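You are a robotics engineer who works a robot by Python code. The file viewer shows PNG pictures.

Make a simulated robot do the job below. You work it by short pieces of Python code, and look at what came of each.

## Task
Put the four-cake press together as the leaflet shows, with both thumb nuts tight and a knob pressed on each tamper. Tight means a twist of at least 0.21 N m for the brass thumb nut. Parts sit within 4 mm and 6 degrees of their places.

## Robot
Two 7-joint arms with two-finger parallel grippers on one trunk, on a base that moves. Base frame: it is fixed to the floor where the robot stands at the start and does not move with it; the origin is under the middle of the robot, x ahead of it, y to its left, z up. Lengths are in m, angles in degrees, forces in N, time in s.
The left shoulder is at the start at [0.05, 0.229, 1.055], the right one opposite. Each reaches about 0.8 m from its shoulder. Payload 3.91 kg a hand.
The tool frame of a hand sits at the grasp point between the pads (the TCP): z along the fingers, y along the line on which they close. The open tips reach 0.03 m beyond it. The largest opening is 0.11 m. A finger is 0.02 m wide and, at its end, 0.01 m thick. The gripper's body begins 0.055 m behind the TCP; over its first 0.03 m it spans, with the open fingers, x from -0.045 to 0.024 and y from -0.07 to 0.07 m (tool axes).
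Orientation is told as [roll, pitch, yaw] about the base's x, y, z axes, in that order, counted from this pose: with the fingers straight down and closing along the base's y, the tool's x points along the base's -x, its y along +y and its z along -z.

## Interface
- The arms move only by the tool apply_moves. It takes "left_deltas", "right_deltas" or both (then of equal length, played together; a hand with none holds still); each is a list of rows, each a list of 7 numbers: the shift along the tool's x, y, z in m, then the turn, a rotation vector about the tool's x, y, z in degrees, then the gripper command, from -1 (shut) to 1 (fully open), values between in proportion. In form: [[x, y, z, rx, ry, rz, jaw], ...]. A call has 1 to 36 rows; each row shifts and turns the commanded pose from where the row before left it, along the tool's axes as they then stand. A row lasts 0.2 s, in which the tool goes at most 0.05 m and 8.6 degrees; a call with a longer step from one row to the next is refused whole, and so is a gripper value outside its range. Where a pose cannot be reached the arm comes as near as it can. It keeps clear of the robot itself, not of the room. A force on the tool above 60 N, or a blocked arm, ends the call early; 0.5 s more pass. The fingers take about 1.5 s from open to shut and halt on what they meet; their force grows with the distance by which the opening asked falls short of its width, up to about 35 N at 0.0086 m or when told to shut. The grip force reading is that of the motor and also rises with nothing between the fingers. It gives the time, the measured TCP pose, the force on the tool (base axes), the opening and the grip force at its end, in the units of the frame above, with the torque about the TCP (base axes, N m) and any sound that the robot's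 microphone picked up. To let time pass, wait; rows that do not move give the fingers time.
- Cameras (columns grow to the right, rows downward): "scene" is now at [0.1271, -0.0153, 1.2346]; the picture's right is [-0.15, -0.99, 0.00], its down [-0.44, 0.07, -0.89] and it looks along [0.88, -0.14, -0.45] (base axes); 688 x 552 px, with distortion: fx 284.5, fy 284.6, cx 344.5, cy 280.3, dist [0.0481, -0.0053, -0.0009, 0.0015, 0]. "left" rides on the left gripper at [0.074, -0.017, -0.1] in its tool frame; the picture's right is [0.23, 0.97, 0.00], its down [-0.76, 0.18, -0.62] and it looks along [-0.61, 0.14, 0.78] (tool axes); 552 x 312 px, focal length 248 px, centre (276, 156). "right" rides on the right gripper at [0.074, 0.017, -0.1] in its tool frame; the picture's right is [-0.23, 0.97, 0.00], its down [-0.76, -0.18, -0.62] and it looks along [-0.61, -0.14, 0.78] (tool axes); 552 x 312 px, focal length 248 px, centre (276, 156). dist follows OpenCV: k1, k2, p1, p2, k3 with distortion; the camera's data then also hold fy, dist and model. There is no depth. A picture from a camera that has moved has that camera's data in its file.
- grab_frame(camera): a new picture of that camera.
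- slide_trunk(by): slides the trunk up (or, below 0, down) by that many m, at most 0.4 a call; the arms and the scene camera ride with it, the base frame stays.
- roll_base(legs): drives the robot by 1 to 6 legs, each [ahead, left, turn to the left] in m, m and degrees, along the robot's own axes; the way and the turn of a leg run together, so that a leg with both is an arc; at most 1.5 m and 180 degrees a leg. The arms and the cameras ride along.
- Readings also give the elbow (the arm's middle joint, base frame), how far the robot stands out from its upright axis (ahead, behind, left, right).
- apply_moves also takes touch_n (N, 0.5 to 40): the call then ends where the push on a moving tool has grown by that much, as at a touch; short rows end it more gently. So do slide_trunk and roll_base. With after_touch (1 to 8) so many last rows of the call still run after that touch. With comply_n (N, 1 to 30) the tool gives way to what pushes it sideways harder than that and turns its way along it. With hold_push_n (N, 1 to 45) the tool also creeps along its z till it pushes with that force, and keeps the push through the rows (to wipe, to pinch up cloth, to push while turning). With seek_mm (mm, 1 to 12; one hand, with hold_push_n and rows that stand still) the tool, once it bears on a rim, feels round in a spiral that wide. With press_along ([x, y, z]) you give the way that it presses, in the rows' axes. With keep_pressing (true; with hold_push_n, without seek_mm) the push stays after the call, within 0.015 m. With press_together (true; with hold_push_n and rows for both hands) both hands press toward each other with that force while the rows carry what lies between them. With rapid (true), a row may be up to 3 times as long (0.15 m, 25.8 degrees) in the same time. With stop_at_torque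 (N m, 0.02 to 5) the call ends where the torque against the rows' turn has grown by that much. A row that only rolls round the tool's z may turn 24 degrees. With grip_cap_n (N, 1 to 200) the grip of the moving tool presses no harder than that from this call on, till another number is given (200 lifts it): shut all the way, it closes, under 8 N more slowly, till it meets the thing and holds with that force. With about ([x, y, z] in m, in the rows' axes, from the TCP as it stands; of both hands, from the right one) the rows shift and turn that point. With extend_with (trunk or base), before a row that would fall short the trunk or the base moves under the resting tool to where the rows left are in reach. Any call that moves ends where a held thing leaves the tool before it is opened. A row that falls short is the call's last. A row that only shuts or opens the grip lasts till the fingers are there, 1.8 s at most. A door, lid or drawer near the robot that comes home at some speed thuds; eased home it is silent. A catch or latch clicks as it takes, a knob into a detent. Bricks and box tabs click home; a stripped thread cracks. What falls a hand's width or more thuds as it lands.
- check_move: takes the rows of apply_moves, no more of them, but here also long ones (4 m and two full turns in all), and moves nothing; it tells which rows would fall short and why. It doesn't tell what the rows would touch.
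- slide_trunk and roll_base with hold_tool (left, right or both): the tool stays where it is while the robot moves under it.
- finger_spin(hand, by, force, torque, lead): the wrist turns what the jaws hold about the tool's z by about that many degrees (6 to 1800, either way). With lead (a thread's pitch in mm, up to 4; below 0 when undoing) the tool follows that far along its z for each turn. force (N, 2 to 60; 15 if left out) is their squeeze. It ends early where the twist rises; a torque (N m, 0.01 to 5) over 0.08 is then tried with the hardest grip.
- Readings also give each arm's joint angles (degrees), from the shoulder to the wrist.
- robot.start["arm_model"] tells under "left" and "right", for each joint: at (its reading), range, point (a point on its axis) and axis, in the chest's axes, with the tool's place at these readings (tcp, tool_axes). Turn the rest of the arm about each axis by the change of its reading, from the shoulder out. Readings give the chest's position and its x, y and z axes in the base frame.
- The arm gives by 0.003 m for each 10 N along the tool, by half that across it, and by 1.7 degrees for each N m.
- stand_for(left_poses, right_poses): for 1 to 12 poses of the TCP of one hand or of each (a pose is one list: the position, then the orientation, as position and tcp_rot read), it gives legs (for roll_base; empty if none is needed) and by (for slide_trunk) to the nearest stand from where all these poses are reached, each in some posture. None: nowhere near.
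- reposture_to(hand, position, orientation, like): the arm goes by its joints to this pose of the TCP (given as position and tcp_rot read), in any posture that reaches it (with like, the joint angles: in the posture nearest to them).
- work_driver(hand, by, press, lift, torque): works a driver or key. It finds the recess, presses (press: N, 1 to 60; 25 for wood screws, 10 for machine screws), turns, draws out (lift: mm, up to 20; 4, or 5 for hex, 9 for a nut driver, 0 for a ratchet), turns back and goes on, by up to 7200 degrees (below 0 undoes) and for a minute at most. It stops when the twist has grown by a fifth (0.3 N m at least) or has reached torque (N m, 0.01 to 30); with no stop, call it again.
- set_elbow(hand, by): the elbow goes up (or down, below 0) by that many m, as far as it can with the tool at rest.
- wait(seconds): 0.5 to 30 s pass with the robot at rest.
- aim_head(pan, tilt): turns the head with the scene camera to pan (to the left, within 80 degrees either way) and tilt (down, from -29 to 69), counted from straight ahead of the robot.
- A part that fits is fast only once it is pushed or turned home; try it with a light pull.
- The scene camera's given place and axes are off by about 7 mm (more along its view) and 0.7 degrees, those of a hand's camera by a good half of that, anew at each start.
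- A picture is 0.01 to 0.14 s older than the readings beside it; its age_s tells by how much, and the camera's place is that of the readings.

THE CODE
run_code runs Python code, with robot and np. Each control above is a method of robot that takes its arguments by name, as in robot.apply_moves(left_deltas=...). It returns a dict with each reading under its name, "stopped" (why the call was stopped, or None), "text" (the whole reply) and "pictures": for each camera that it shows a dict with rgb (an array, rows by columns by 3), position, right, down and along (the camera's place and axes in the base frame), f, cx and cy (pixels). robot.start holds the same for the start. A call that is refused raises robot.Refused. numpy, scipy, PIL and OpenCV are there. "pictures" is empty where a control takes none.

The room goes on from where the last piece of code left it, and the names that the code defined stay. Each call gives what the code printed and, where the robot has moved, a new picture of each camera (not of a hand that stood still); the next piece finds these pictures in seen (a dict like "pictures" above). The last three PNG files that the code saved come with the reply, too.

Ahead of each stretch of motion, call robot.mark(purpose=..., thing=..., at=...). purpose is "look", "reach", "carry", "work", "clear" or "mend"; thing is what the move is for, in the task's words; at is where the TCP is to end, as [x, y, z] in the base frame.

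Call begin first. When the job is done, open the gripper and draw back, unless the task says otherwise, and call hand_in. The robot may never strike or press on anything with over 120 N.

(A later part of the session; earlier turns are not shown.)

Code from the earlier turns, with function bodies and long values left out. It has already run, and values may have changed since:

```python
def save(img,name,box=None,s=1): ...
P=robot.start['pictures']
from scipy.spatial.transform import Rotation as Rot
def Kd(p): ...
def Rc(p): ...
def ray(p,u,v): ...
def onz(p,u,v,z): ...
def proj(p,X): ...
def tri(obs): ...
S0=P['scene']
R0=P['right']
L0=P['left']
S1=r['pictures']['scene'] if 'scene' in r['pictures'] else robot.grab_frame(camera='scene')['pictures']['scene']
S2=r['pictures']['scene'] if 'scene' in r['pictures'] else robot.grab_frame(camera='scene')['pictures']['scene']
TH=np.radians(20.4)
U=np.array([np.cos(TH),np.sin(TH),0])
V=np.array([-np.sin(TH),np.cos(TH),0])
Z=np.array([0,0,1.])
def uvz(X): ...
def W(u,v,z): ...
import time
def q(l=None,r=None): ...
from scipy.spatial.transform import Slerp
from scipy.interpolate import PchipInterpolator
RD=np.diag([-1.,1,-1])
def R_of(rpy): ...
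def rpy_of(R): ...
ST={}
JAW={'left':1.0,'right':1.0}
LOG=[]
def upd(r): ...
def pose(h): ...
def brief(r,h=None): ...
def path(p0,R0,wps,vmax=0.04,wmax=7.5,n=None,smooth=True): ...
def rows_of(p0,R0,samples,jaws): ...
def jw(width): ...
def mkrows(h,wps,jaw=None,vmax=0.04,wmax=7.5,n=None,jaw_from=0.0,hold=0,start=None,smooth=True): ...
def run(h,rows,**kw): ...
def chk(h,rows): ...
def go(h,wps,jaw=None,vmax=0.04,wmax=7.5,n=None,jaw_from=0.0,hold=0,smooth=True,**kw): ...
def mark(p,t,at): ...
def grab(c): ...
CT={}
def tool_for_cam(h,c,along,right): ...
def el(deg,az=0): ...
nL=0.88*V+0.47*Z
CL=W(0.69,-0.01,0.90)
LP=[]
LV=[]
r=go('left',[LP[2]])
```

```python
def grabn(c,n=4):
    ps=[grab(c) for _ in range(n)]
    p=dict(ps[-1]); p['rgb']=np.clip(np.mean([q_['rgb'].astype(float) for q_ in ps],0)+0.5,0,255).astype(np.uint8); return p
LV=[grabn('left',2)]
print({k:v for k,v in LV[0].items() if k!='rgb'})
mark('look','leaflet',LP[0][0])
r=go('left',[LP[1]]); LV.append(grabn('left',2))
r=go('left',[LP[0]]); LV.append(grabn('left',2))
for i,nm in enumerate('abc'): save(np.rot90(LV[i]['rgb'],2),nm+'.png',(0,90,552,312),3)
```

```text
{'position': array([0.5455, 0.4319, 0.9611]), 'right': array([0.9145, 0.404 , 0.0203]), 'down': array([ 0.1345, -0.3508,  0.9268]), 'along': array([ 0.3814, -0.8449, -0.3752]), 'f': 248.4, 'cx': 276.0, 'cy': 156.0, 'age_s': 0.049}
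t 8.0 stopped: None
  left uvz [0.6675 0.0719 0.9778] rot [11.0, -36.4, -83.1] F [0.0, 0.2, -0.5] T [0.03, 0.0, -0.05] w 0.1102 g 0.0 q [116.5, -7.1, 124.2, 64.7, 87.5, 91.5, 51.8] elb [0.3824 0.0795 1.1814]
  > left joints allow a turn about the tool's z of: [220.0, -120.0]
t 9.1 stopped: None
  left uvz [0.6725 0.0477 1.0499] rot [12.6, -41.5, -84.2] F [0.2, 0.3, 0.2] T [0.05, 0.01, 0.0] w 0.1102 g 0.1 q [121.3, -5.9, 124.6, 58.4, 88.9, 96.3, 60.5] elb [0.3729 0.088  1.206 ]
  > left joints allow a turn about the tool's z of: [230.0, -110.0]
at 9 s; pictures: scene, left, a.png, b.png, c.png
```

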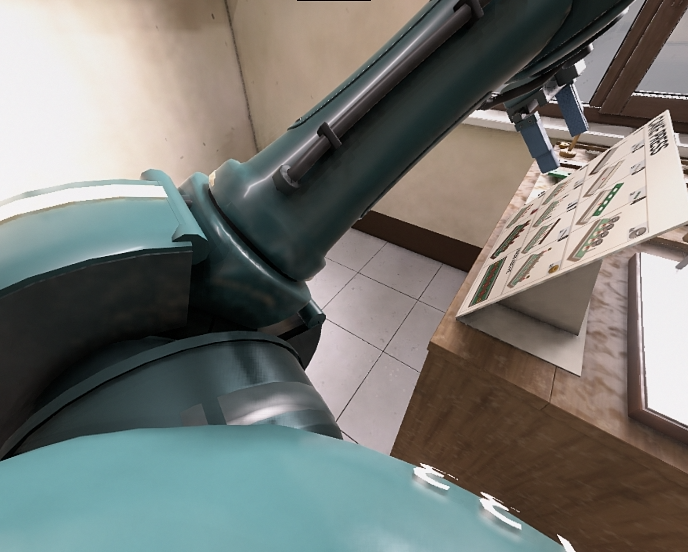

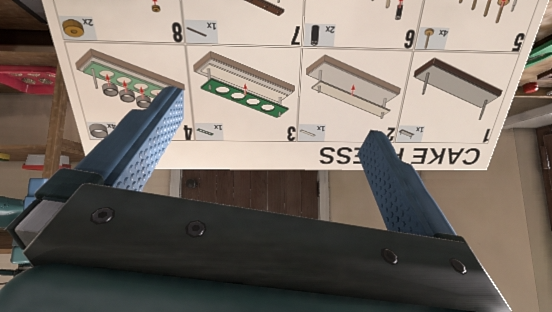

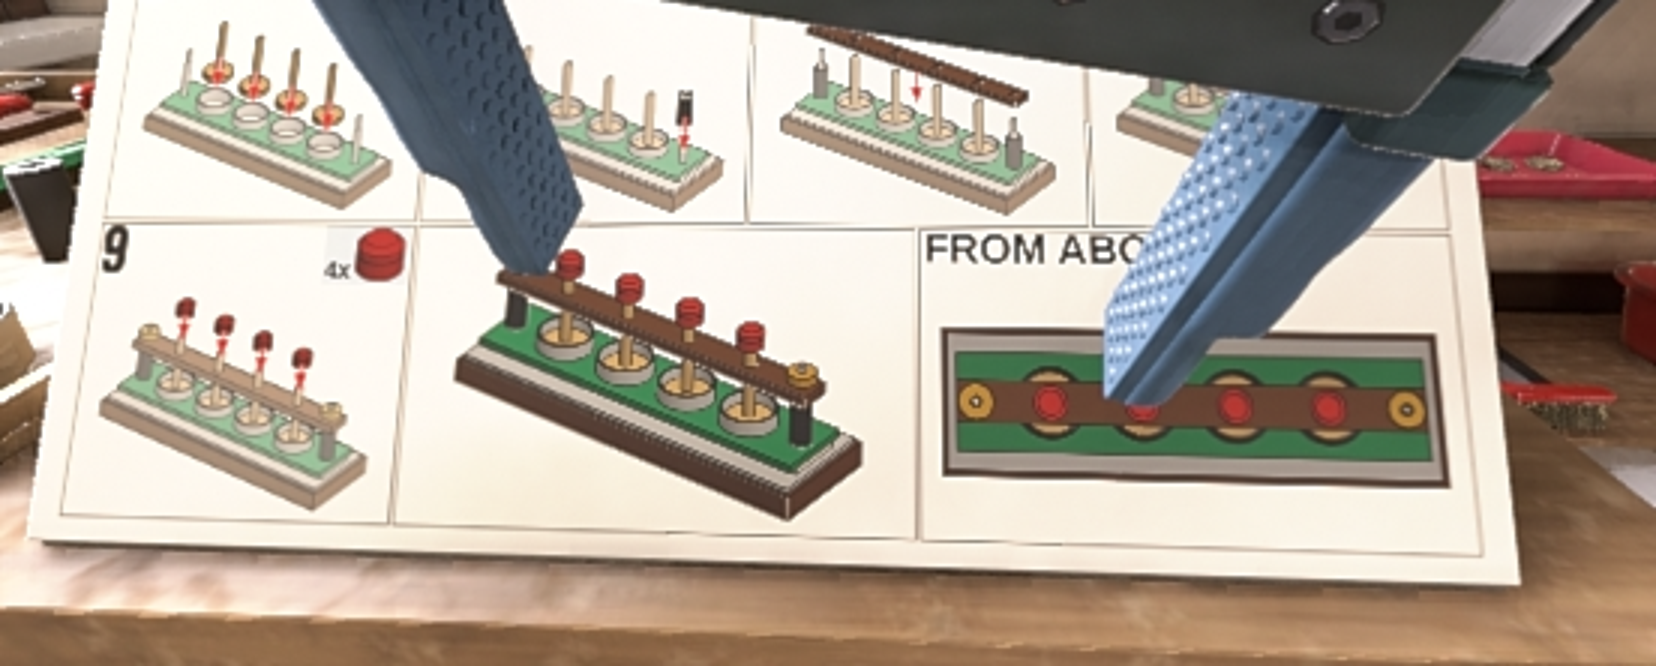

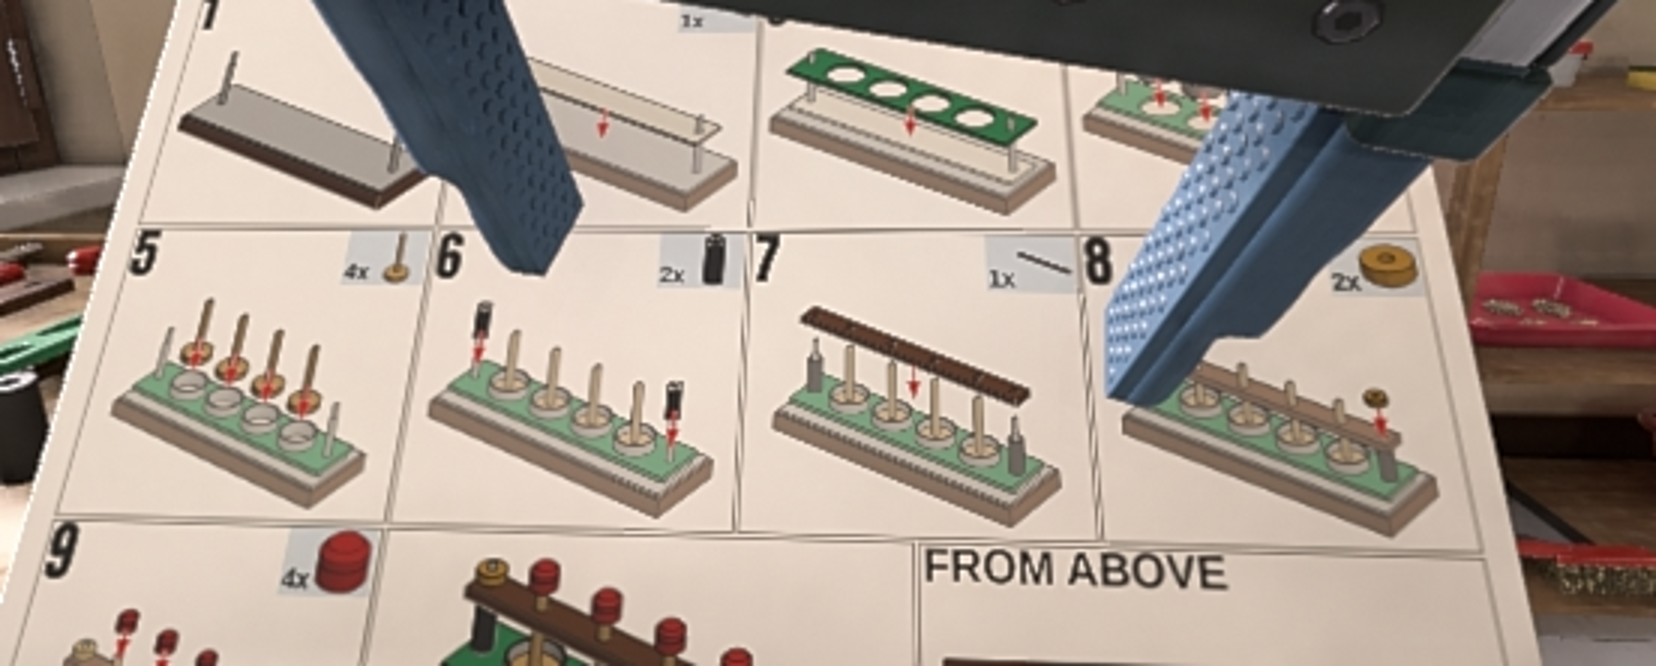

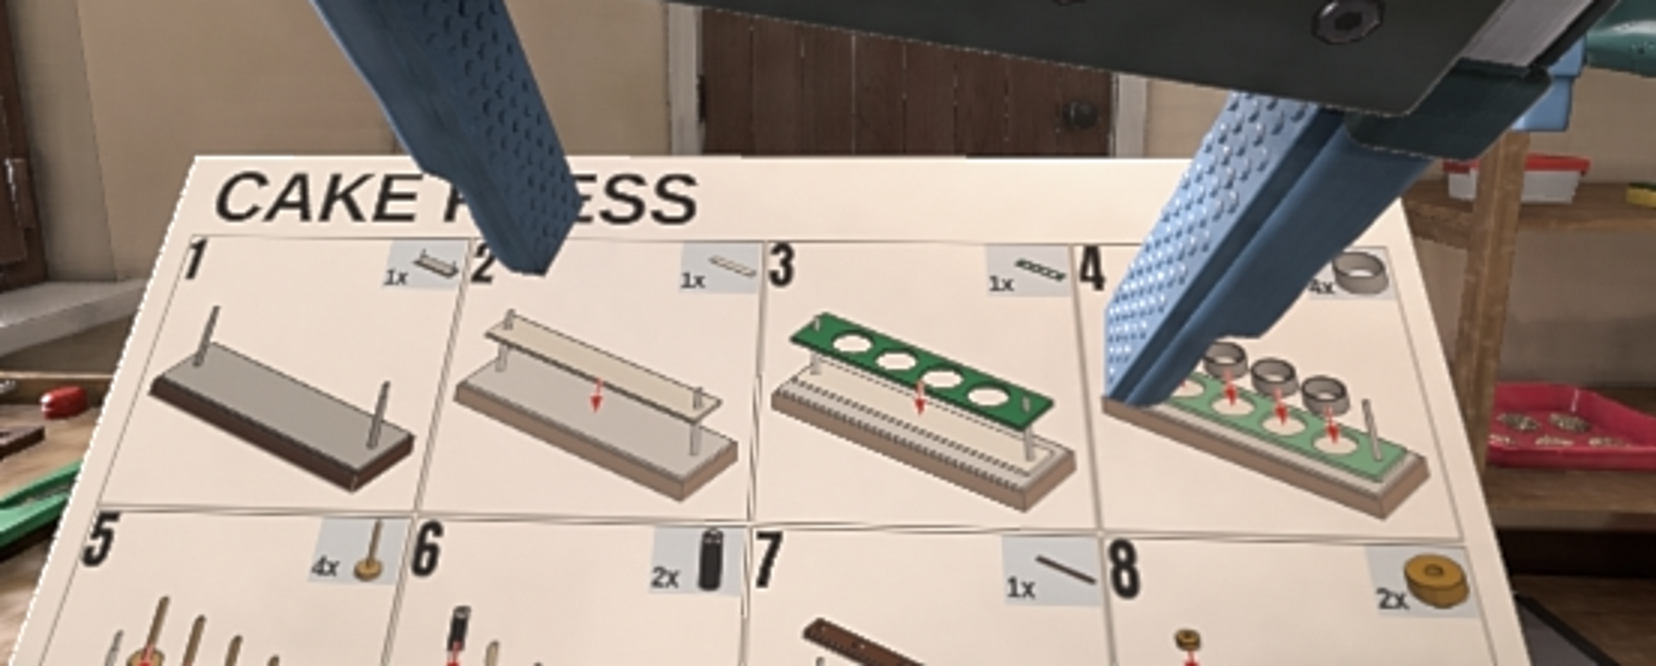

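```python
def lv(x,y): return 551.5-(x+0.5)/3, 311.5-(90+(y+0.5)/3)
def isect2(a,b):
    (o1,r1),(o2,r2)=a,b
    t=np.linalg.solve(np.array([r1[:2],-r2[:2]]).T,(o2-o1)[:2]); return uvz(o1+t[0]*r1),uvz(o2+t[1]*r2)
print('front post',isect2(ray(LV[2],*lv(1492,200)),ray(S1,870/1.5,40/1.5)))
print('rear post',isect2(ray(LV[2],*lv(1460,230)),ray(S1,803/1.5,25/1.5)))
def onv(p,u,v,vv):
    o,r=ray(p,u,v); return uvz(o+r*(vv-o@V)/(r@V))
print('knob',onv(LV[2],*lv(1080,113),-1.2))
print('door',onv(LV[2],*lv(700,113),-1.25),onv(LV[2],*lv(1115,113),-1.25))
R0p=P['right']
for uv in [(39,25),(0,38),(35,32),(30,10)]:
    print(uv,uvz(onz(R0p,*uv,0)))
print('corner',onv(S0,400,150,-1.25))
print('bin lid',tri([(S0,388,294),(S1,207/1.5,243/1.5)]), uvz(tri([(S0,388,294),(S1,207/1.5,243/1.5)])[0]))
print('leaflet corners')
for nm,a,b in (('topfar',(LV[2],*lv(196,156)),(S2,1001/1.5,165/1.5)),('botnear',(LV[0],*lv(1520,583)),(S2,685/1.5,476/1.5))):
    X,e=tri([a,b]); print(nm,uvz(X),e)
print(uvz(onz(LV[0],*lv(28,537),0.76)),uvz(onz(LV[0],*lv(1520,583),0.76)))
save(S1,'a.png',(480,0,688,120),5)
save(R0p,'b.png',(0,0,140,110),6)
save(np.rot90(LV[2]['rgb'],2),'c.png',(440,50,552,312),5)
```

```text
front post (array([-0.2102, -0.9251,  0.9032]), array([-0.2102, -0.9251,  0.9908]))
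rear post (array([-0.1057, -0.8382,  0.8767]), array([-0.1057, -0.8382,  1.0221]))
knob [ 0.291  -1.2     1.0183]
door [ 0.993  -1.25    1.0206] [ 0.2137 -1.25    1.016 ]
(39, 25) [-0.1559 -1.2331  0.    ]
(0, 38) [-0.2248 -1.4298  0.    ]
(35, 32) [-0.1517 -1.2762  0.    ]
(30, 10) [-0.2045 -1.2057  0.    ]
corner [ 1.5733 -1.25    1.1584]
bin lid (array([ 1.645 , -0.5357,  0.3466]), [0.004546039709976963, 0.004546039709976811]) [ 1.355  -1.0755  0.3466]
leaflet corners
topfar [ 0.9149 -0.0935  1.0422] [0.004612609509715647, 0.004612609509715669]
botnear [0.4845 0.0545 0.7824] [0.00023858248569670916, 0.0002385824856965439]
[0.9541 0.0365 0.76  ] [0.4623 0.0342 0.76  ]
at 9 s; pictures: a.png, b.png, c.png
```

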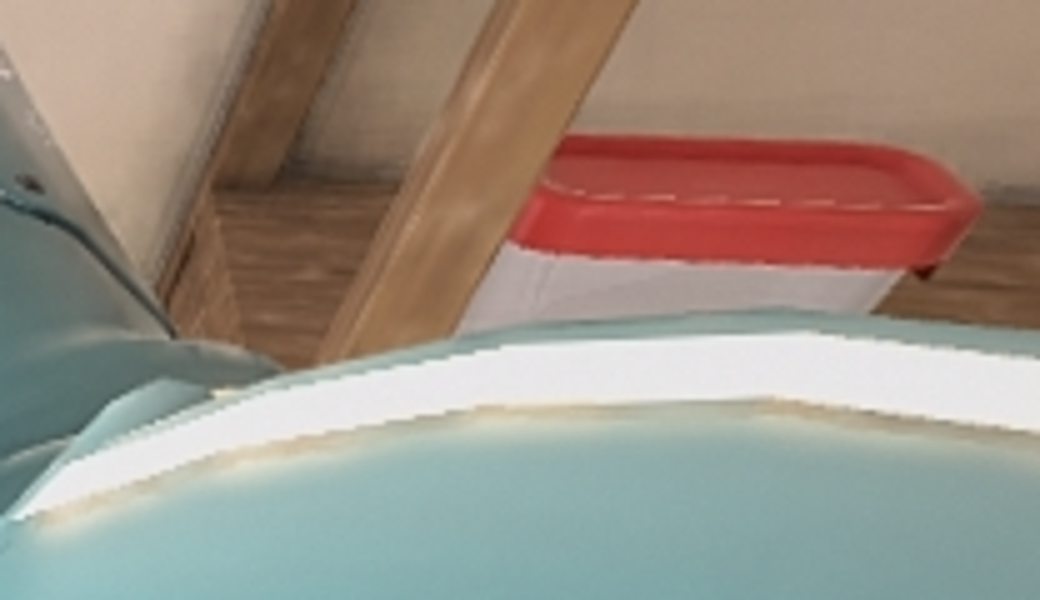

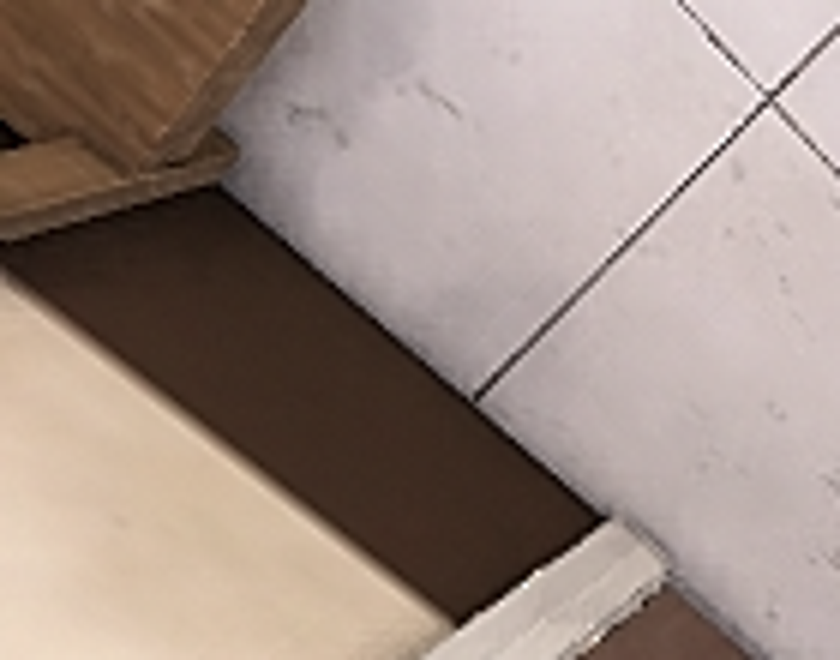

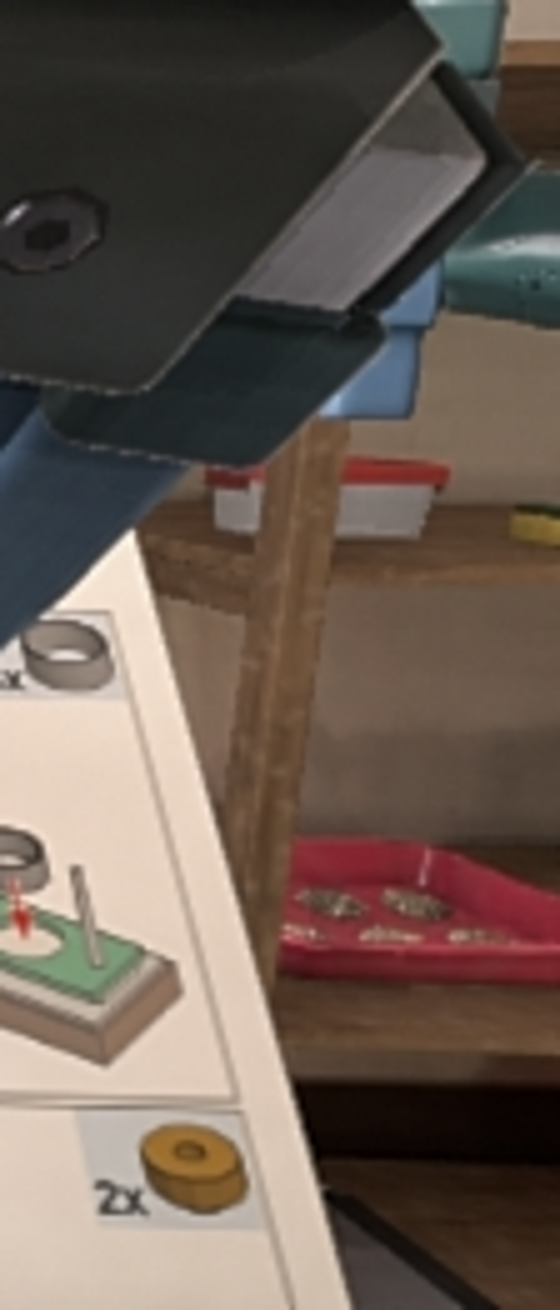

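```python
rng=np.random.default_rng(0); res=[]
t0=time.time()
for i in range(120):
    h=['left','right'][i%2]
    p=[rng.uniform(0.5,1.5),rng.uniform(-0.3,0.0),0.8]; yaw=rng.uniform(60,160)
    p2=[p[0]+rng.uniform(-.3,.3),rng.uniform(-0.44,-0.3),0.8]
    a=robot.stand_for(**{h+'_poses':[list(map(float,W(*pp)))+[0,0,float(yaw)] for pp in(p,p2)]})
    if a.get('legs') is None: continue
    x=y=hd=0
    for l in a['legs']: x+=l[0];y+=l[1];hd+=l[2]
    b=uvz([x,y,0]); res.append((b[0],b[1],hd-20.4))
    if time.time()-t0>50: break
res=np.array(res)
for side,sel,d in(('-v',(res[:,1]<-0.5)&(res[:,0]>0.55),-0.47-res[:,1]),('+v',(res[:,1]>0.1)&(res[:,0]>0.55),res[:,1]-0.08)):
    print(side)
    for hd in np.unique(np.round(res[sel,2])):
        m=sel&(np.round(res[:,2])==hd); print('  heading',hd,'n',m.sum(),'min d',d[m].min().round(3),'max u',res[m,0].max().round(3))
```

```text
-v
  heading -20.0 n 37 min d 0.3 max u 0.994
  heading -5.0 n 3 min d 0.3 max u 0.994
  heading 70.0 n 1 min d 0.3 max u 0.994
+v
  heading -20.0 n 27 min d 0.317 max u 1.272
  heading -5.0 n 8 min d 0.317 max u 1.272
at 9 s; pictures: scene
```

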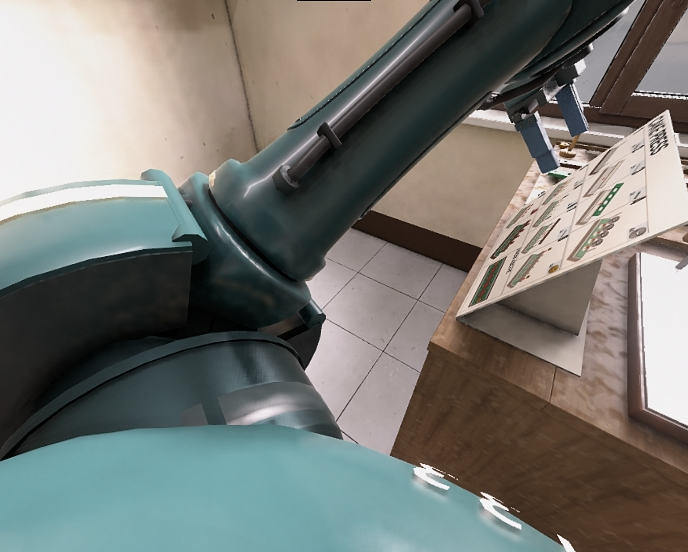

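```python
mark('clear','leaflet',[0.37,0.25,1.08])
r=go('left',[(np.array([0.37,0.25,1.08]),R_of([0,0,-10]))])
def base(): 
    c=np.array(ST['chest position']); ax=np.array(ST['chest axes'][0]); b=uvz(c)
    return b[0],b[1],np.degrees(np.arctan2(ax[1],ax[0])-TH),c[2]
def leg(a,b):
    th=np.radians(b[2]-a[2]); d=np.array(b[:2])-np.array(a[:2]); m=np.radians(a[2])+th/2
    k=1 if abs(th)<1e-6 else (th/2)/np.sin(th/2)
    return [float(k*(d[0]*np.cos(m)+d[1]*np.sin(m))),float(k*(-d[0]*np.sin(m)+d[1]*np.cos(m))),float(np.degrees(th))]
def drive(pts,**kw):
    a=base()[:3]; legs=[]
    for b in pts: legs.append(leg(a,b)); a=b
    r=upd(robot.roll_base(legs=legs,**kw)); brief(r); print('base',np.round(base(),4),r['robot x, y, heading'],r['stands out']); return r
def trunk(by,**kw):
    r=upd(robot.slide_trunk(by=by,**kw)); print('trunk',r['stopped'],np.round(base(),4)); return r
mark('reach','work place behind the press',W(1.14,-0.43,1.2))
trunk(0.12)
robot.aim_head(pan=0,tilt=50)
r=drive([(0.075,-0.47,0)])
```

```text
t 11.2 stopped: None
  left uvz [0.5817 0.0675 1.059 ] rot [-0.1, -28.2, -51.7] F [-0.9, 0.4, 0.0] T [-0.02, 0.04, -0.02] w 0.1102 g 0.0 q [140.8, -20.2, 132.0, 89.1, 69.8, 82.4, 78.2] elb [0.2783 0.0386 1.2749]
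  > left hand out of reach, approached as far as the arm can: row 5 (row 5: the arm would meet the robot's body; short by 0.01 m and 3.0 degrees)
  > left joints allow a turn about the tool's z of: [250.0, 0.0]
trunk None [  0.0005   0.0004 -20.4      1.1738]
t 19.3 stopped: None
  left uvz [ 0.5939 -0.2027  1.1811] rot [-0.1, -28.2, -31.2] F [-0.8, 0.3, 0.0] T [0.0, -0.02, 0.02] w 0.1102 g 0.1 q [141.2, -19.9, 132.3, 88.9, 69.3, 82.4, 78.5] elb [ 0.3177 -0.333   1.396 ]
  right uvz [ 0.4431 -0.6601  1.1953] rot [0.0, -0.1, 20.6] F [0.0, 0.3, 0.1] T [-0.01, -0.01, -0.01] w 0.11 g 0.1 q [107.6, 45.9, -70.1, 109.3, -65.6, 115.4, -108.8] elb [ 0.3411 -0.9087  1.2498]
base [ 0.0731 -0.4712  0.2097  1.1728] [0.2328, -0.4147, 20.6] [0.586, 0.295, 0.394, 0.506]
at 19 s; pictures: scene, right, left
```

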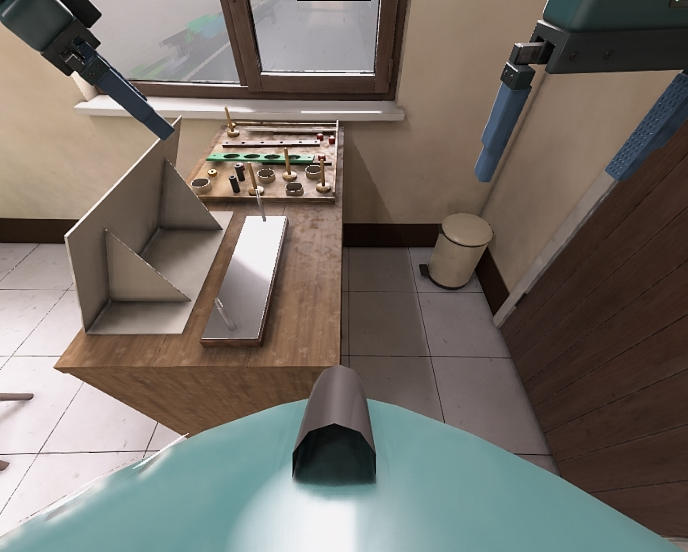

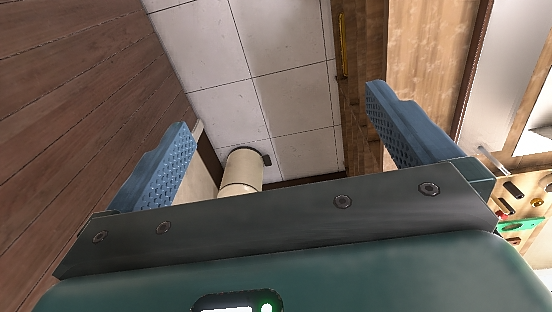

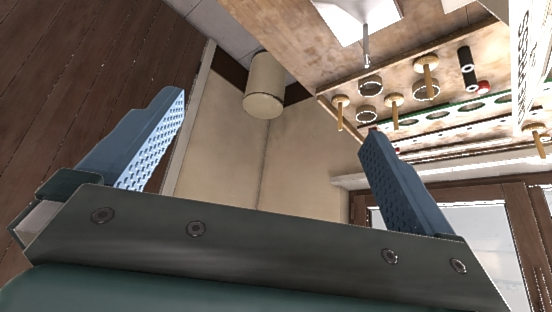

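```python
S3=grabn('scene',3); R3=grabn('right',2); L3=grabn('left',2)
save(S3,'a.png',(175,95,355,235),7)
save(R3,'b.png',(300,0,552,260),4)
save(L3,'c.png',(300,0,552,180),5)
print(S3['position'])
for uv in [(338,366),(55,366),(343,122),(420,272),(455,288),(478,275),(494,325),(400,246),(343,246)]:
    print(uv,uvz(onz(S3,*uv,0.758)),uvz(onz(S3,*uv,0)))
```

```text
[ 0.3369 -0.3763  1.3156]
(338, 366) [ 0.4238 -0.4554  0.758 ] [ 0.7491 -0.4354  0.    ]
(55, 366) [0.4266 0.1041 0.758 ] [0.7555 0.8848 0.    ]
(343, 122) [ 1.6107 -0.4541  0.758 ] [ 3.5494 -0.4324  0.    ]
(420, 272) [ 0.6807 -0.6641  0.758 ] [ 1.3551 -0.9277  0.    ]
(455, 288) [ 0.628  -0.7413  0.758 ] [ 1.2307 -1.11    0.    ]
(478, 275) [ 0.6709 -0.8096  0.758 ] [ 1.3321 -1.271   0.    ]
(494, 325) [ 0.5232 -0.8011  0.758 ] [ 0.9835 -1.2511  0.    ]
(400, 246) [ 0.7789 -0.6238  0.758 ] [ 1.5868 -0.8326  0.    ]
(343, 246) [ 0.7783 -0.4623  0.758 ] [ 1.5854 -0.4518  0.    ]
at 19 s; pictures: a.png, b.png, c.png
```

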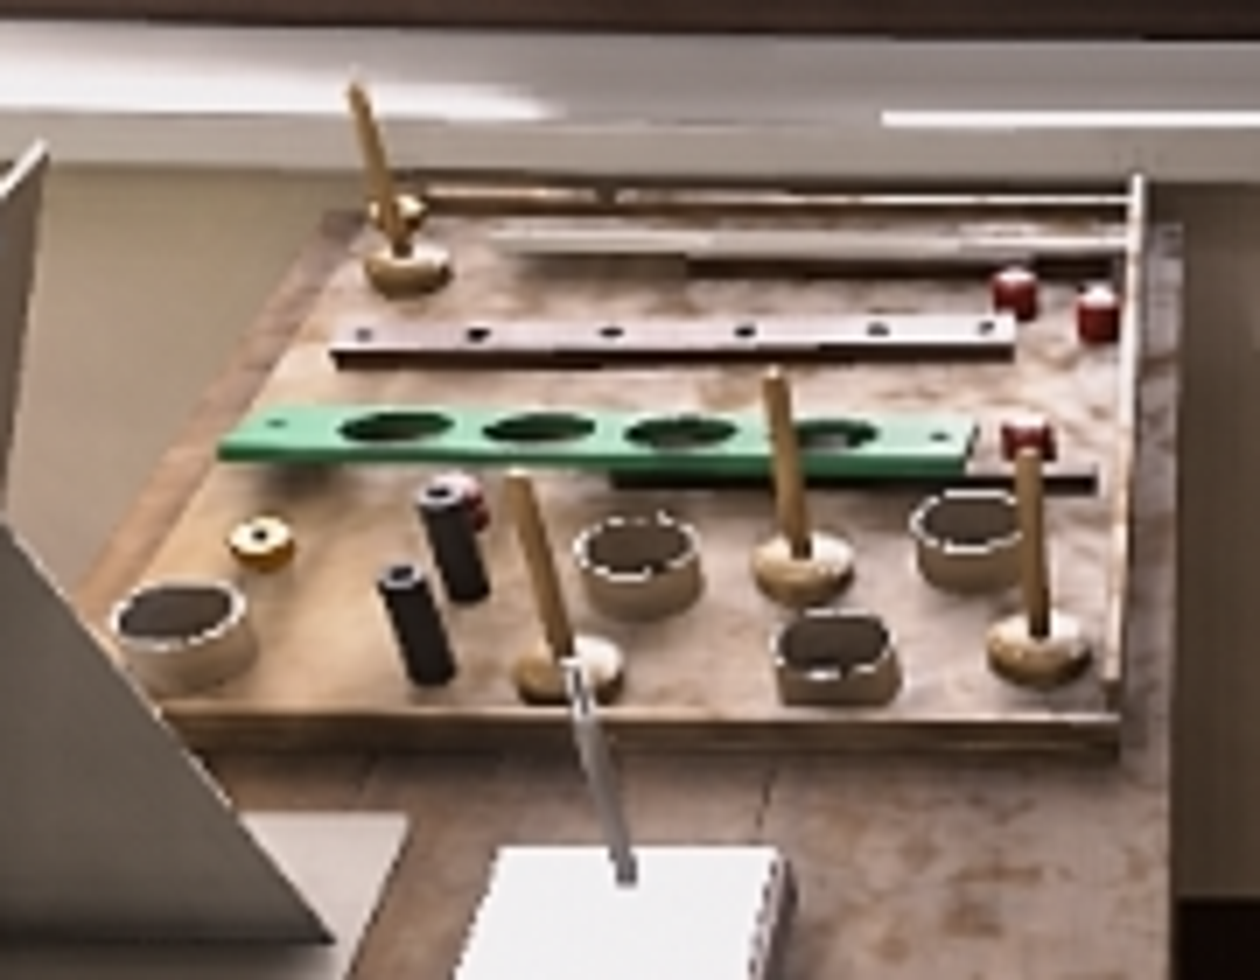

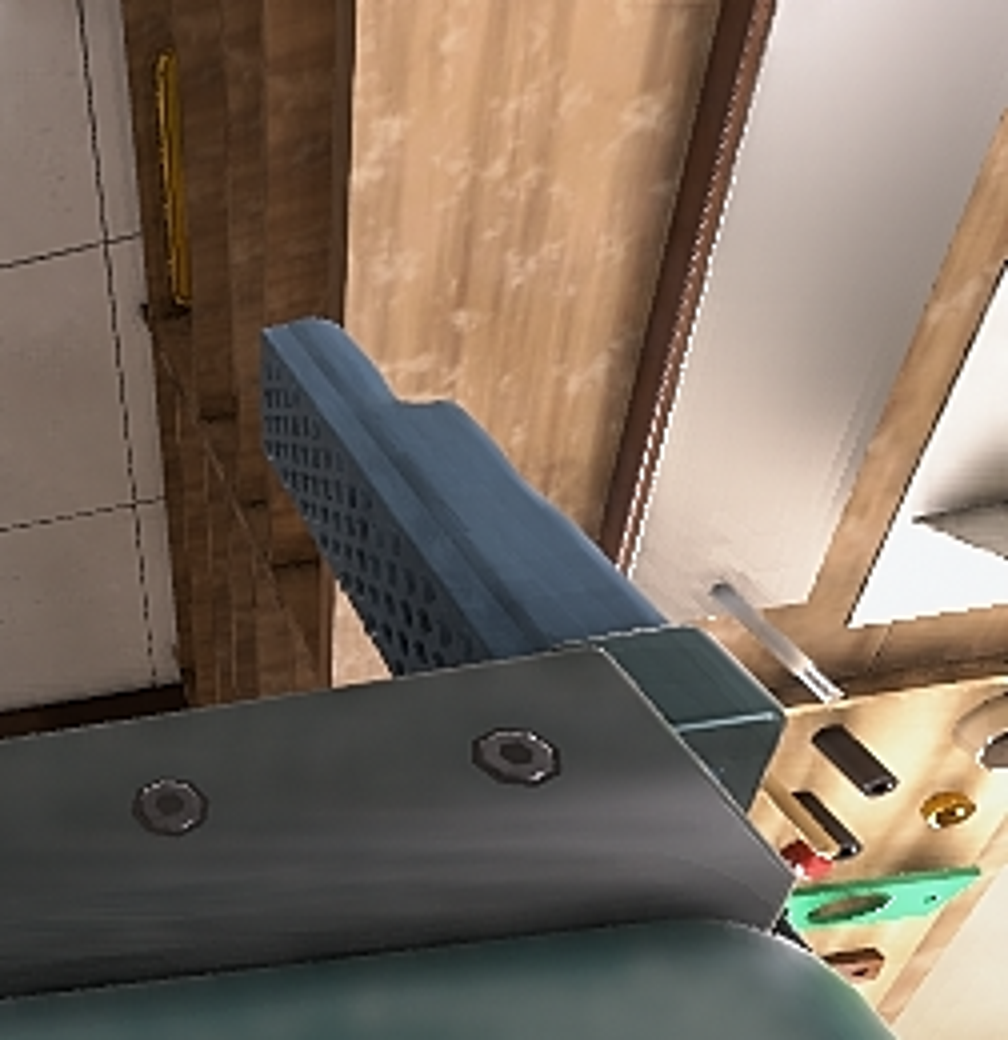

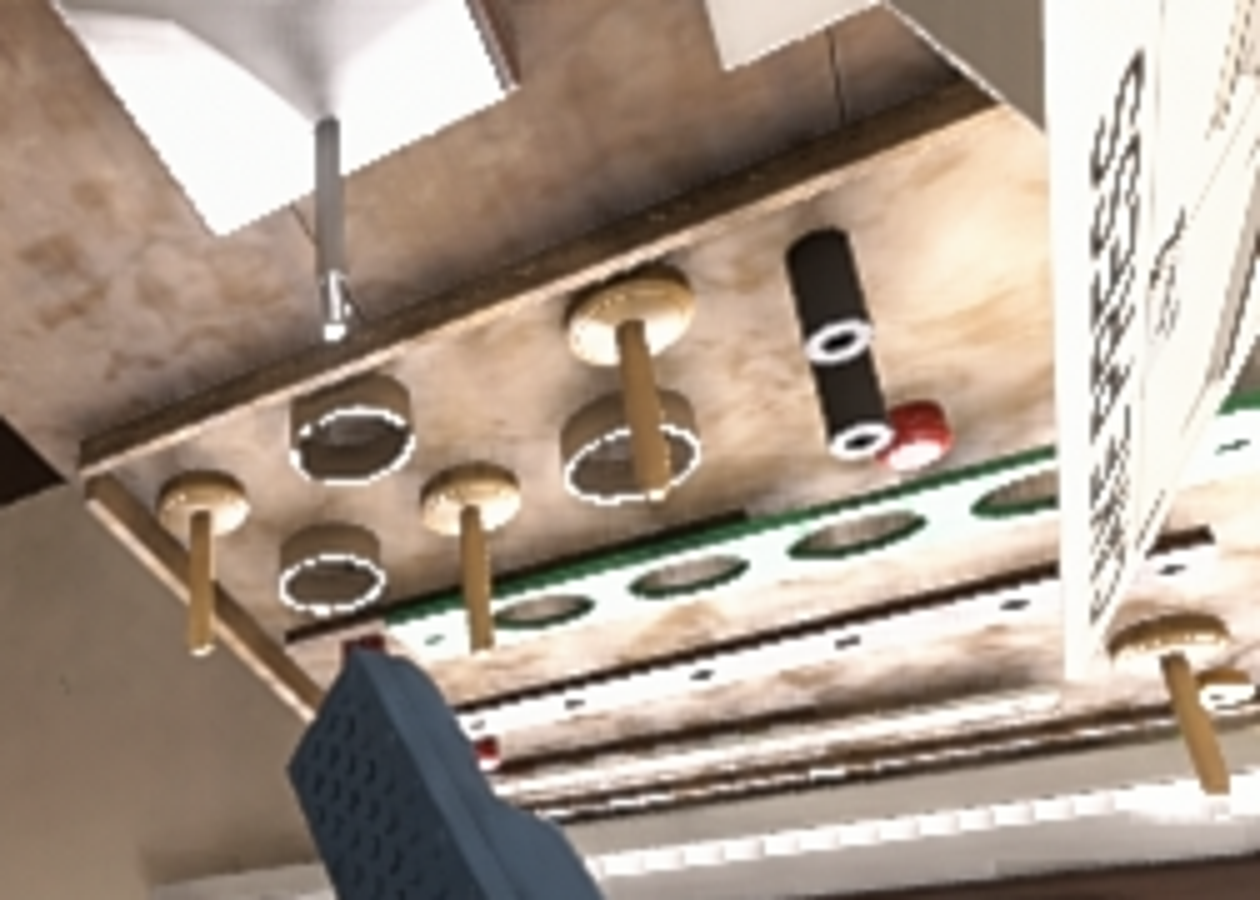

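```python
AM=robot.start['arm_model']
def rotm(a,t):
    a=np.asarray(a,float);a=a/np.linalg.norm(a);K=np.array([[0,-a[2],a[1]],[a[2],0,-a[0]],[-a[1],a[0],0]]);return np.eye(3)+np.sin(t)*K+(1-np.cos(t))*K@K
def fk(h,q_):
    m=AM[h]; R=np.eye(3); t=np.zeros(3); pts=[];axs=[]
    for i in range(7):
        p=np.array(m['point'][i]); a=np.array(m['axis'][i]); pts.append(R@p+t); axs.append(R@a)
        Ri=rotm(a,np.radians(q_[i]-m['at'][i])); t=R@(p-Ri@p)+t; R=R@Ri
    return R@np.array(m['tcp'])+t, R@np.array(m['tool_axes']).T, np.array(pts),np.array(axs)
def chestT(b=None):
    b=b or base(); a=np.radians(b[2])+TH
    return W(b[0],b[1],b[3]),rotm([0,0,1],a)
for h in('left','right'):
    c,C=chestT(); p,R,pts,_=fk(h,ST[h+'_joint angles']); print(h,c+C@p-pose(h)[0],np.degrees(Rot.from_matrix((C@R).T@pose(h)[1]).magnitude()),c+C@pts[3]-ST[h+'_elbow'])
def ikall(h,p,R,b=None,n=36):
    """analytic-ish: sample elbow swivel; returns list of (q,margin,elbow world)"""
    c,C=chestT(b); pc=C.T@(p-c); Rc_=C.T@R; rg=np.array(AM[h]['range']); out=[]
    sh=np.array(AM[h]['point'][1]); w=pc-0.19*Rc_[:,2]
    if np.linalg.norm(w-sh)>0.612: return out,np.linalg.norm(w-sh)
    s=1 if h=='left' else -1
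    for q3 in np.linspace(-140,140,n):
      for q5,q6 in((60*s,90),(-60*s,90),(0,-70)):
        q_=np.array([90,30,q3,60,q5,q6,0.]); fr=[0,1,3,4,5,6]
        for it in range(40):
            pp,RR,pts,axs=fk(h,q_); e=np.r_[pc-pp,0.3*Rot.from_matrix(Rc_@RR.T).as_rotvec()]
            if np.linalg.norm(e)<2e-4: break
            J=np.array([np.r_[np.cross(axs[i],pp-pts[i]),0.3*axs[i]] for i in fr]).T
            d=np.linalg.solve(J.T@J+1e-4*np.eye(6),J.T@e); d*=min(1,0.5/np.abs(d).max()); q_[fr]+=np.degrees(d)
        else: continue
        q_=(q_+180)%360-180; mg=np.min(np.minimum(q_-rg[:,0],rg[:,1]-q_))
        if mg>0 and not any(np.abs(o[0]-q_).max()<1 for o in out): out.append((q_.copy(),mg,c+C@pts[3]))
    return out,np.linalg.norm(w-sh)
t0=time.time()
o,d=ikall('right',W(1.49,-0.2,0.8),R_of([0,0,110.4]),(1.04,-0.78,110,1.1),15); print(d,time.time()-t0)
for a in o: print(a[0].round(),round(a[1]),uvz(a[2]))
o,d=ikall('right',W(0.69,-0.25,0.83),R_of([0,0,200.4]),(0.8,-0.78,110,1.1),15); print(d,time.time()-t0)
for a in o: print(a[0].round(),round(a[1]),uvz(a[2]))
def s3(x,y): return 175+(x+0.5)/7-0.5,95+(y+0.5)/7-0.5
for n,uv in dict(t1=(408,270),t2=(568,668),t3=(803,568),t4=(1038,650),r0=(190,655),r1=(642,585),r2=(840,680),r3=(975,560),k0=(465,515),k1=(1016,305),k2=(1097,328),k3=(1028,450),nut0=(263,552),nut1=(398,218),s0=(432,675),s1=(468,592)).items():
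    print(n,uvz(onz(S3,*s3(*uv),0.772)))
```

```text
left [-0.0004 -0.0004 -0.0018] 0.10247329844719066 [ 0.0011  0.0005 -0.0006]
right [ 0.001  -0.0008 -0.0004] 0.07138153735638593 [ 0.0001 -0.0001 -0.0012]
0.5313236814099912 0.38452982902526855
[ 110.   77. -140.   67.  107.  -64.    4.] 7 [ 1.4903 -0.4739  1.1143]
[  96.   79. -120.   67.  101.  -68.    5.] 27 [ 1.4955 -0.4808  1.0976]
[  80.   80. -100.   67.   96.  -71.    6.] 44 [ 1.4982 -0.4854  1.0843]
[ 64.  80. -80.  67.  92. -74.   6.] 41 [ 1.4995 -0.4892  1.0718]
[ 48.  79. -60.  67.  88. -77.   6.] 38 [ 1.4999 -0.4928  1.0579]
[ 34.  77. -40.  67.  82. -81.   5.] 34 [ 1.4986 -0.4965  1.0394]
[ 23.  72. -20.  67.  73. -87.   4.] 28 [ 1.4924 -0.5     1.011 ]
[ 19.  61.   0.  67.  57. -97.  -0.] 18 [ 1.4714 -0.4992  0.9661]
[  23.   47.   20.   67.   31. -107.  -12.] 8 [ 1.4205 -0.4831  0.9161]
[  23.   47.   20.   67. -149.  107.  168.] 4 [ 1.4204 -0.4831  0.9161]
[  34.   32.   40.   67.   -2. -112.  -30.] 3 [ 1.3479 -0.4478  0.8959]
[ 48.  21.  60.  67. 146. 107. 133.] 8 [ 1.2823 -0.4057  0.9194]
[  48.   21.   60.   67.  -34. -107.  -47.] 8 [ 1.2823 -0.4058  0.9194]
[ 64.  15.  80.  67. 120.  95. 121.] 20 [ 1.2426 -0.3703  0.9749]
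[ 64.  15.  80.  67. -60. -95. -59.] 20 [ 1.2425 -0.3703  0.975 ]
[ 80.  15. 100.  67.  96.  80. 116.] 35 [ 1.2348 -0.3487  1.0463]
[ 80.  15. 100.  67. -84. -80. -64.] 35 [ 1.2347 -0.3487  1.0464]
[ 96.  21. 120.  67.  71.  63. 118.] 27 [ 1.2604 -0.3454  1.1188]
[  96.   21.  120.   67. -109.  -63.  -62.] 27 [ 1.2603 -0.3454  1.119 ]
[ 110.   32.  140.   67. -142.  -49.  -50.] 7 [ 1.3173 -0.3635  1.1741]
[110.  32. 140.  67.  38.  49. 130.] 7 [ 1.3172 -0.3635  1.1741]
0.5148735904725409 0.7696642875671387
[ 109.    6. -140.   73.  -51.   54.  156.] 7 [ 0.9128 -0.368   1.1841]
[ 109.    6. -140.   73.  129.  -55.  -24.] 7 [ 0.9128 -0.368   1.1841]
[  98.   14. -120.   73.  -73.   66.  163.] 9 [ 0.9494 -0.3498  1.1348]
[  98.   14. -120.   73.  107.  -66.  -17.] 27 [ 0.9494 -0.3498  1.1348]
[  87.   18. -100.   73.  -90.   79.  165.] 7 [ 0.9687 -0.3461  1.0793]
[  87.   18. -100.   73.   90.  -79.  -15.] 36 [ 0.9688 -0.3461  1.0794]
[  75.   18.  -80.   73. -105.   90.  163.] 9 [ 0.9719 -0.3548  1.0232]
[ 75.  18. -80.  73.  75. -90. -17.] 25 [ 0.9719 -0.3548  1.0233]
[  63.   14.  -60.   73. -122.  102.  158.] 13 [ 0.9587 -0.3754  0.9697]
[  63.   14.  -60.   73.   58. -102.  -22.] 13 [ 0.9587 -0.3754  0.9698]
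[  53.    6.  -40.   73. -143.  112.  149.] 3 [ 0.9273 -0.4082  0.9245]
[  53.    6.  -40.   73.   37. -112.  -31.] 3 [ 0.9273 -0.4082  0.9246]
t1 [1.4522 0.0129 0.772 ]
t2 [ 1.0323 -0.1672  0.772 ]
t3 [ 1.1232 -0.2679  0.772 ]
t4 [ 1.0509 -0.3912  0.772 ]
r0 [1.0387 0.0134 0.772 ]
r1 [ 1.1059 -0.1895  0.772 ]
r2 [ 1.0245 -0.2981  0.772 ]
r3 [ 1.132  -0.3547  0.772 ]
k0 [ 1.1705 -0.0863  0.772 ]
k1 [ 1.4156 -0.3585  0.772 ]
k2 [ 1.3866 -0.4081  0.772 ]
k3 [ 1.2438 -0.3754  0.772 ]
nut0 [1.1315 0.0063 0.772 ]
nut1 [1.5243 0.037  0.772 ]
s0 [ 1.025  -0.1044  0.772 ]
s1 [ 1.0975 -0.1046  0.772 ]
at 19 s; pictures: none, as the robot has not moved
```

```python
save(S0,'a.png',(260,195,340,255),12)
save(S3,'b.png',(325,85,425,145),10)
```

```text
at 19 s; pictures: a.png, b.png
```

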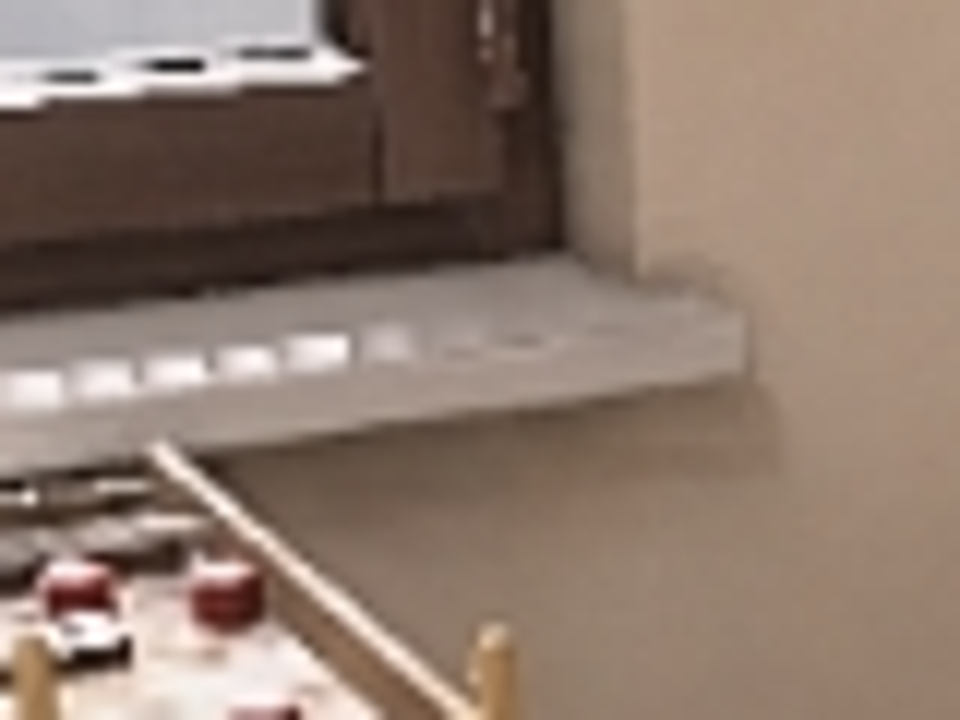

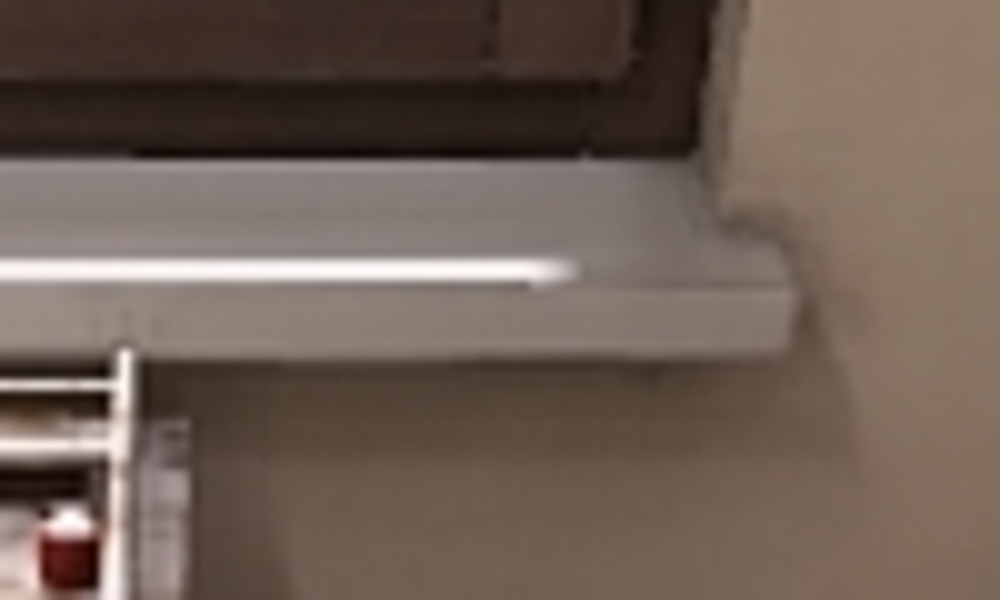

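```python
def cp(box,s): return lambda x,y:(box[0]+(x+0.5)/s-0.5,box[1]+(y+0.5)/s-0.5)
a0=cp((260,195),12); a3=cp((325,85),10)
for nm,A,B in(('sill front top',(748,318),(797,286)),('sill front bot',(745,372),(788,352)),('wall at sill',(638,275),(722,222)),('frame',(565,252),(697,158)),('tray corner',(158,445),(126,350)),('knob top',(228,570),(70,520))):
    X,e=tri([(S0,*a0(*A)),(S3,*a3(*B))]); print(nm,uvz(X),np.round(e,4))
def onu(p,u,v,uu):
    o,r=ray(p,u,v); return uvz(o+r*(uu-o@U)/(r@U))
for uu in (1.585,1.62):
    w=onu(S3,*a3(722,222),uu); print('wall',w, uvz(onz(S3,*a3(797,286),w[2])))
```

```text
sill front top [ 1.5595 -0.7227  0.812 ] [0.0005 0.0005]
sill front bot [ 1.5688 -0.7247  0.7829] [0.0003 0.0003]
wall at sill [ 1.6197 -0.6948  0.8192] [0.0027 0.0027]
frame [ 1.7114 -0.6941  0.8121] [0.001 0.001]
tray corner [ 1.5229 -0.4296  0.8026] [0.0006 0.0006]
knob top [ 1.3715 -0.4107  0.7972] [0.0006 0.0006]
wall [ 1.585  -0.6902  0.8285] [ 1.5157 -0.7145  0.8285]
wall [ 1.62   -0.6957  0.8163] [ 1.549  -0.7206  0.8163]
at 19 s; pictures: none, as the robot has not moved
```

```python
for rr,pp,h in((LOG[1],LV[0],'left'),(LOG[2],LV[1],'left'),(LOG[3],LV[2],'left'),(LOG[-1],L3,'left'),(LOG[-1],R3,'right')):
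    p_,R_=np.array(rr[h+'_position']),R_of(rr[h+'_tcp_rot'])
    print(h,R_.T@(pp['position']-p_),Rot.from_matrix(CT[h][1].T@R_.T@Rc(pp)).as_rotvec(degrees=True))
def go(h,wps,jaw=None,vmax=0.04,wmax=7.5,n=None,jaw_from=0.0,hold=0,smooth=True,quiet=False,**kw):
    rows=mkrows(h,wps,jaw,vmax,wmax,n,jaw_from,hold,smooth=smooth)
    a=robot.check_move(**{h+'_deltas':rows[:36]})
    if 'every row is in reach' not in a['text']: raise RuntimeError(a['text'])
    r=run(h,rows,**kw)
    if not quiet: brief(r,h)
    if 'out of reach' in r['text']: raise RuntimeError('short')
    return r
mark('reach','work place behind the press',W(0.62,-0.45,1.195))
r=drive([(0.43,-0.82,90)])
```

```text
left [ 0.0741 -0.0159 -0.1014] [-0.1892 -0.148  -0.1879]
left [ 0.0745 -0.0169 -0.0986] [ 0.0194 -0.1417 -0.2066]
left [ 0.0731 -0.0184 -0.0991] [-0.0156 -0.1606 -0.1349]
left [ 0.0737 -0.0182 -0.0992] [-0.0756 -0.09   -0.1029]
right [ 0.0721  0.0161 -0.1002] [ 0.073   0.0536 -0.0744]
t 24.7 stopped: None
  left uvz [ 0.1705 -0.3026  1.1799] rot [0.0, -28.2, 58.2] F [1.0, 0.2, 0.7] T [-0.05, -0.02, -0.03] w 0.1102 g 0.0 q [141.2, -19.9, 132.3, 88.9, 69.3, 82.4, 78.5] elb [ 0.2983 -0.5764  1.3946]
  right uvz [ 0.6273 -0.4569  1.1953] rot [-0.1, 0.1, 110.0] F [0.1, 0.1, 0.2] T [-0.02, 0.01, 0.02] w 0.11 g 0.1 q [107.6, 45.9, -70.1, 109.3, -65.6, 115.4, -108.8] elb [ 0.8754 -0.5627  1.2505]
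  > cut short: leg 1
base [ 0.4334 -0.8258 89.6115  1.1722] [0.6922, -0.6206, 109.8] [0.586, 0.295, 0.393, 0.507]
at 25 s; pictures: scene, right, left
```

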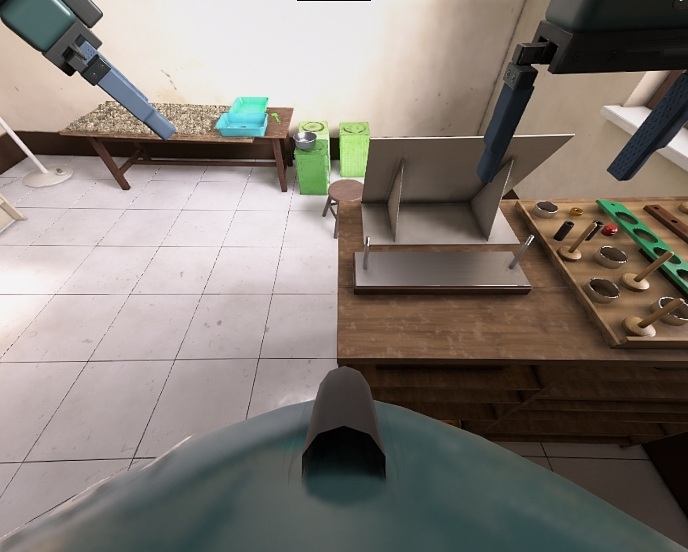

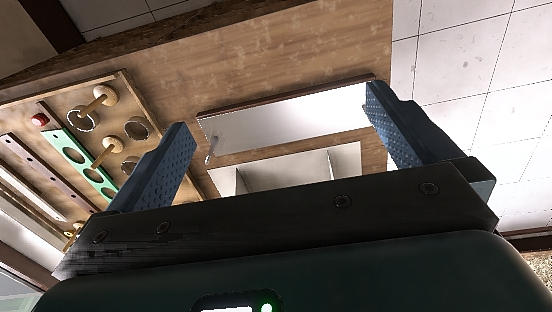

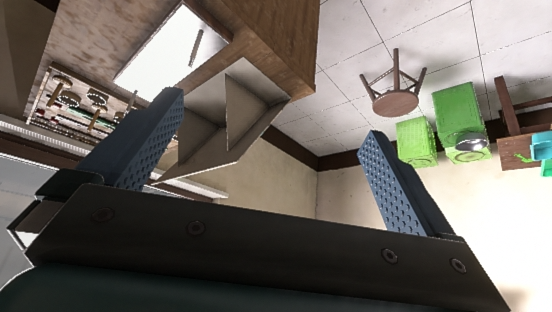

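```python
S4=grabn('scene',3); R4=grabn('right',2); L4=grabn('left',2)
save(S4,'a.png',(340,220,550,305),7)
save(S3,'b.png',(190,175,300,355),6)
save(S4,'c.png',(510,190,688,355),6)
```

```text
at 25 s; pictures: a.png, b.png, c.png
```

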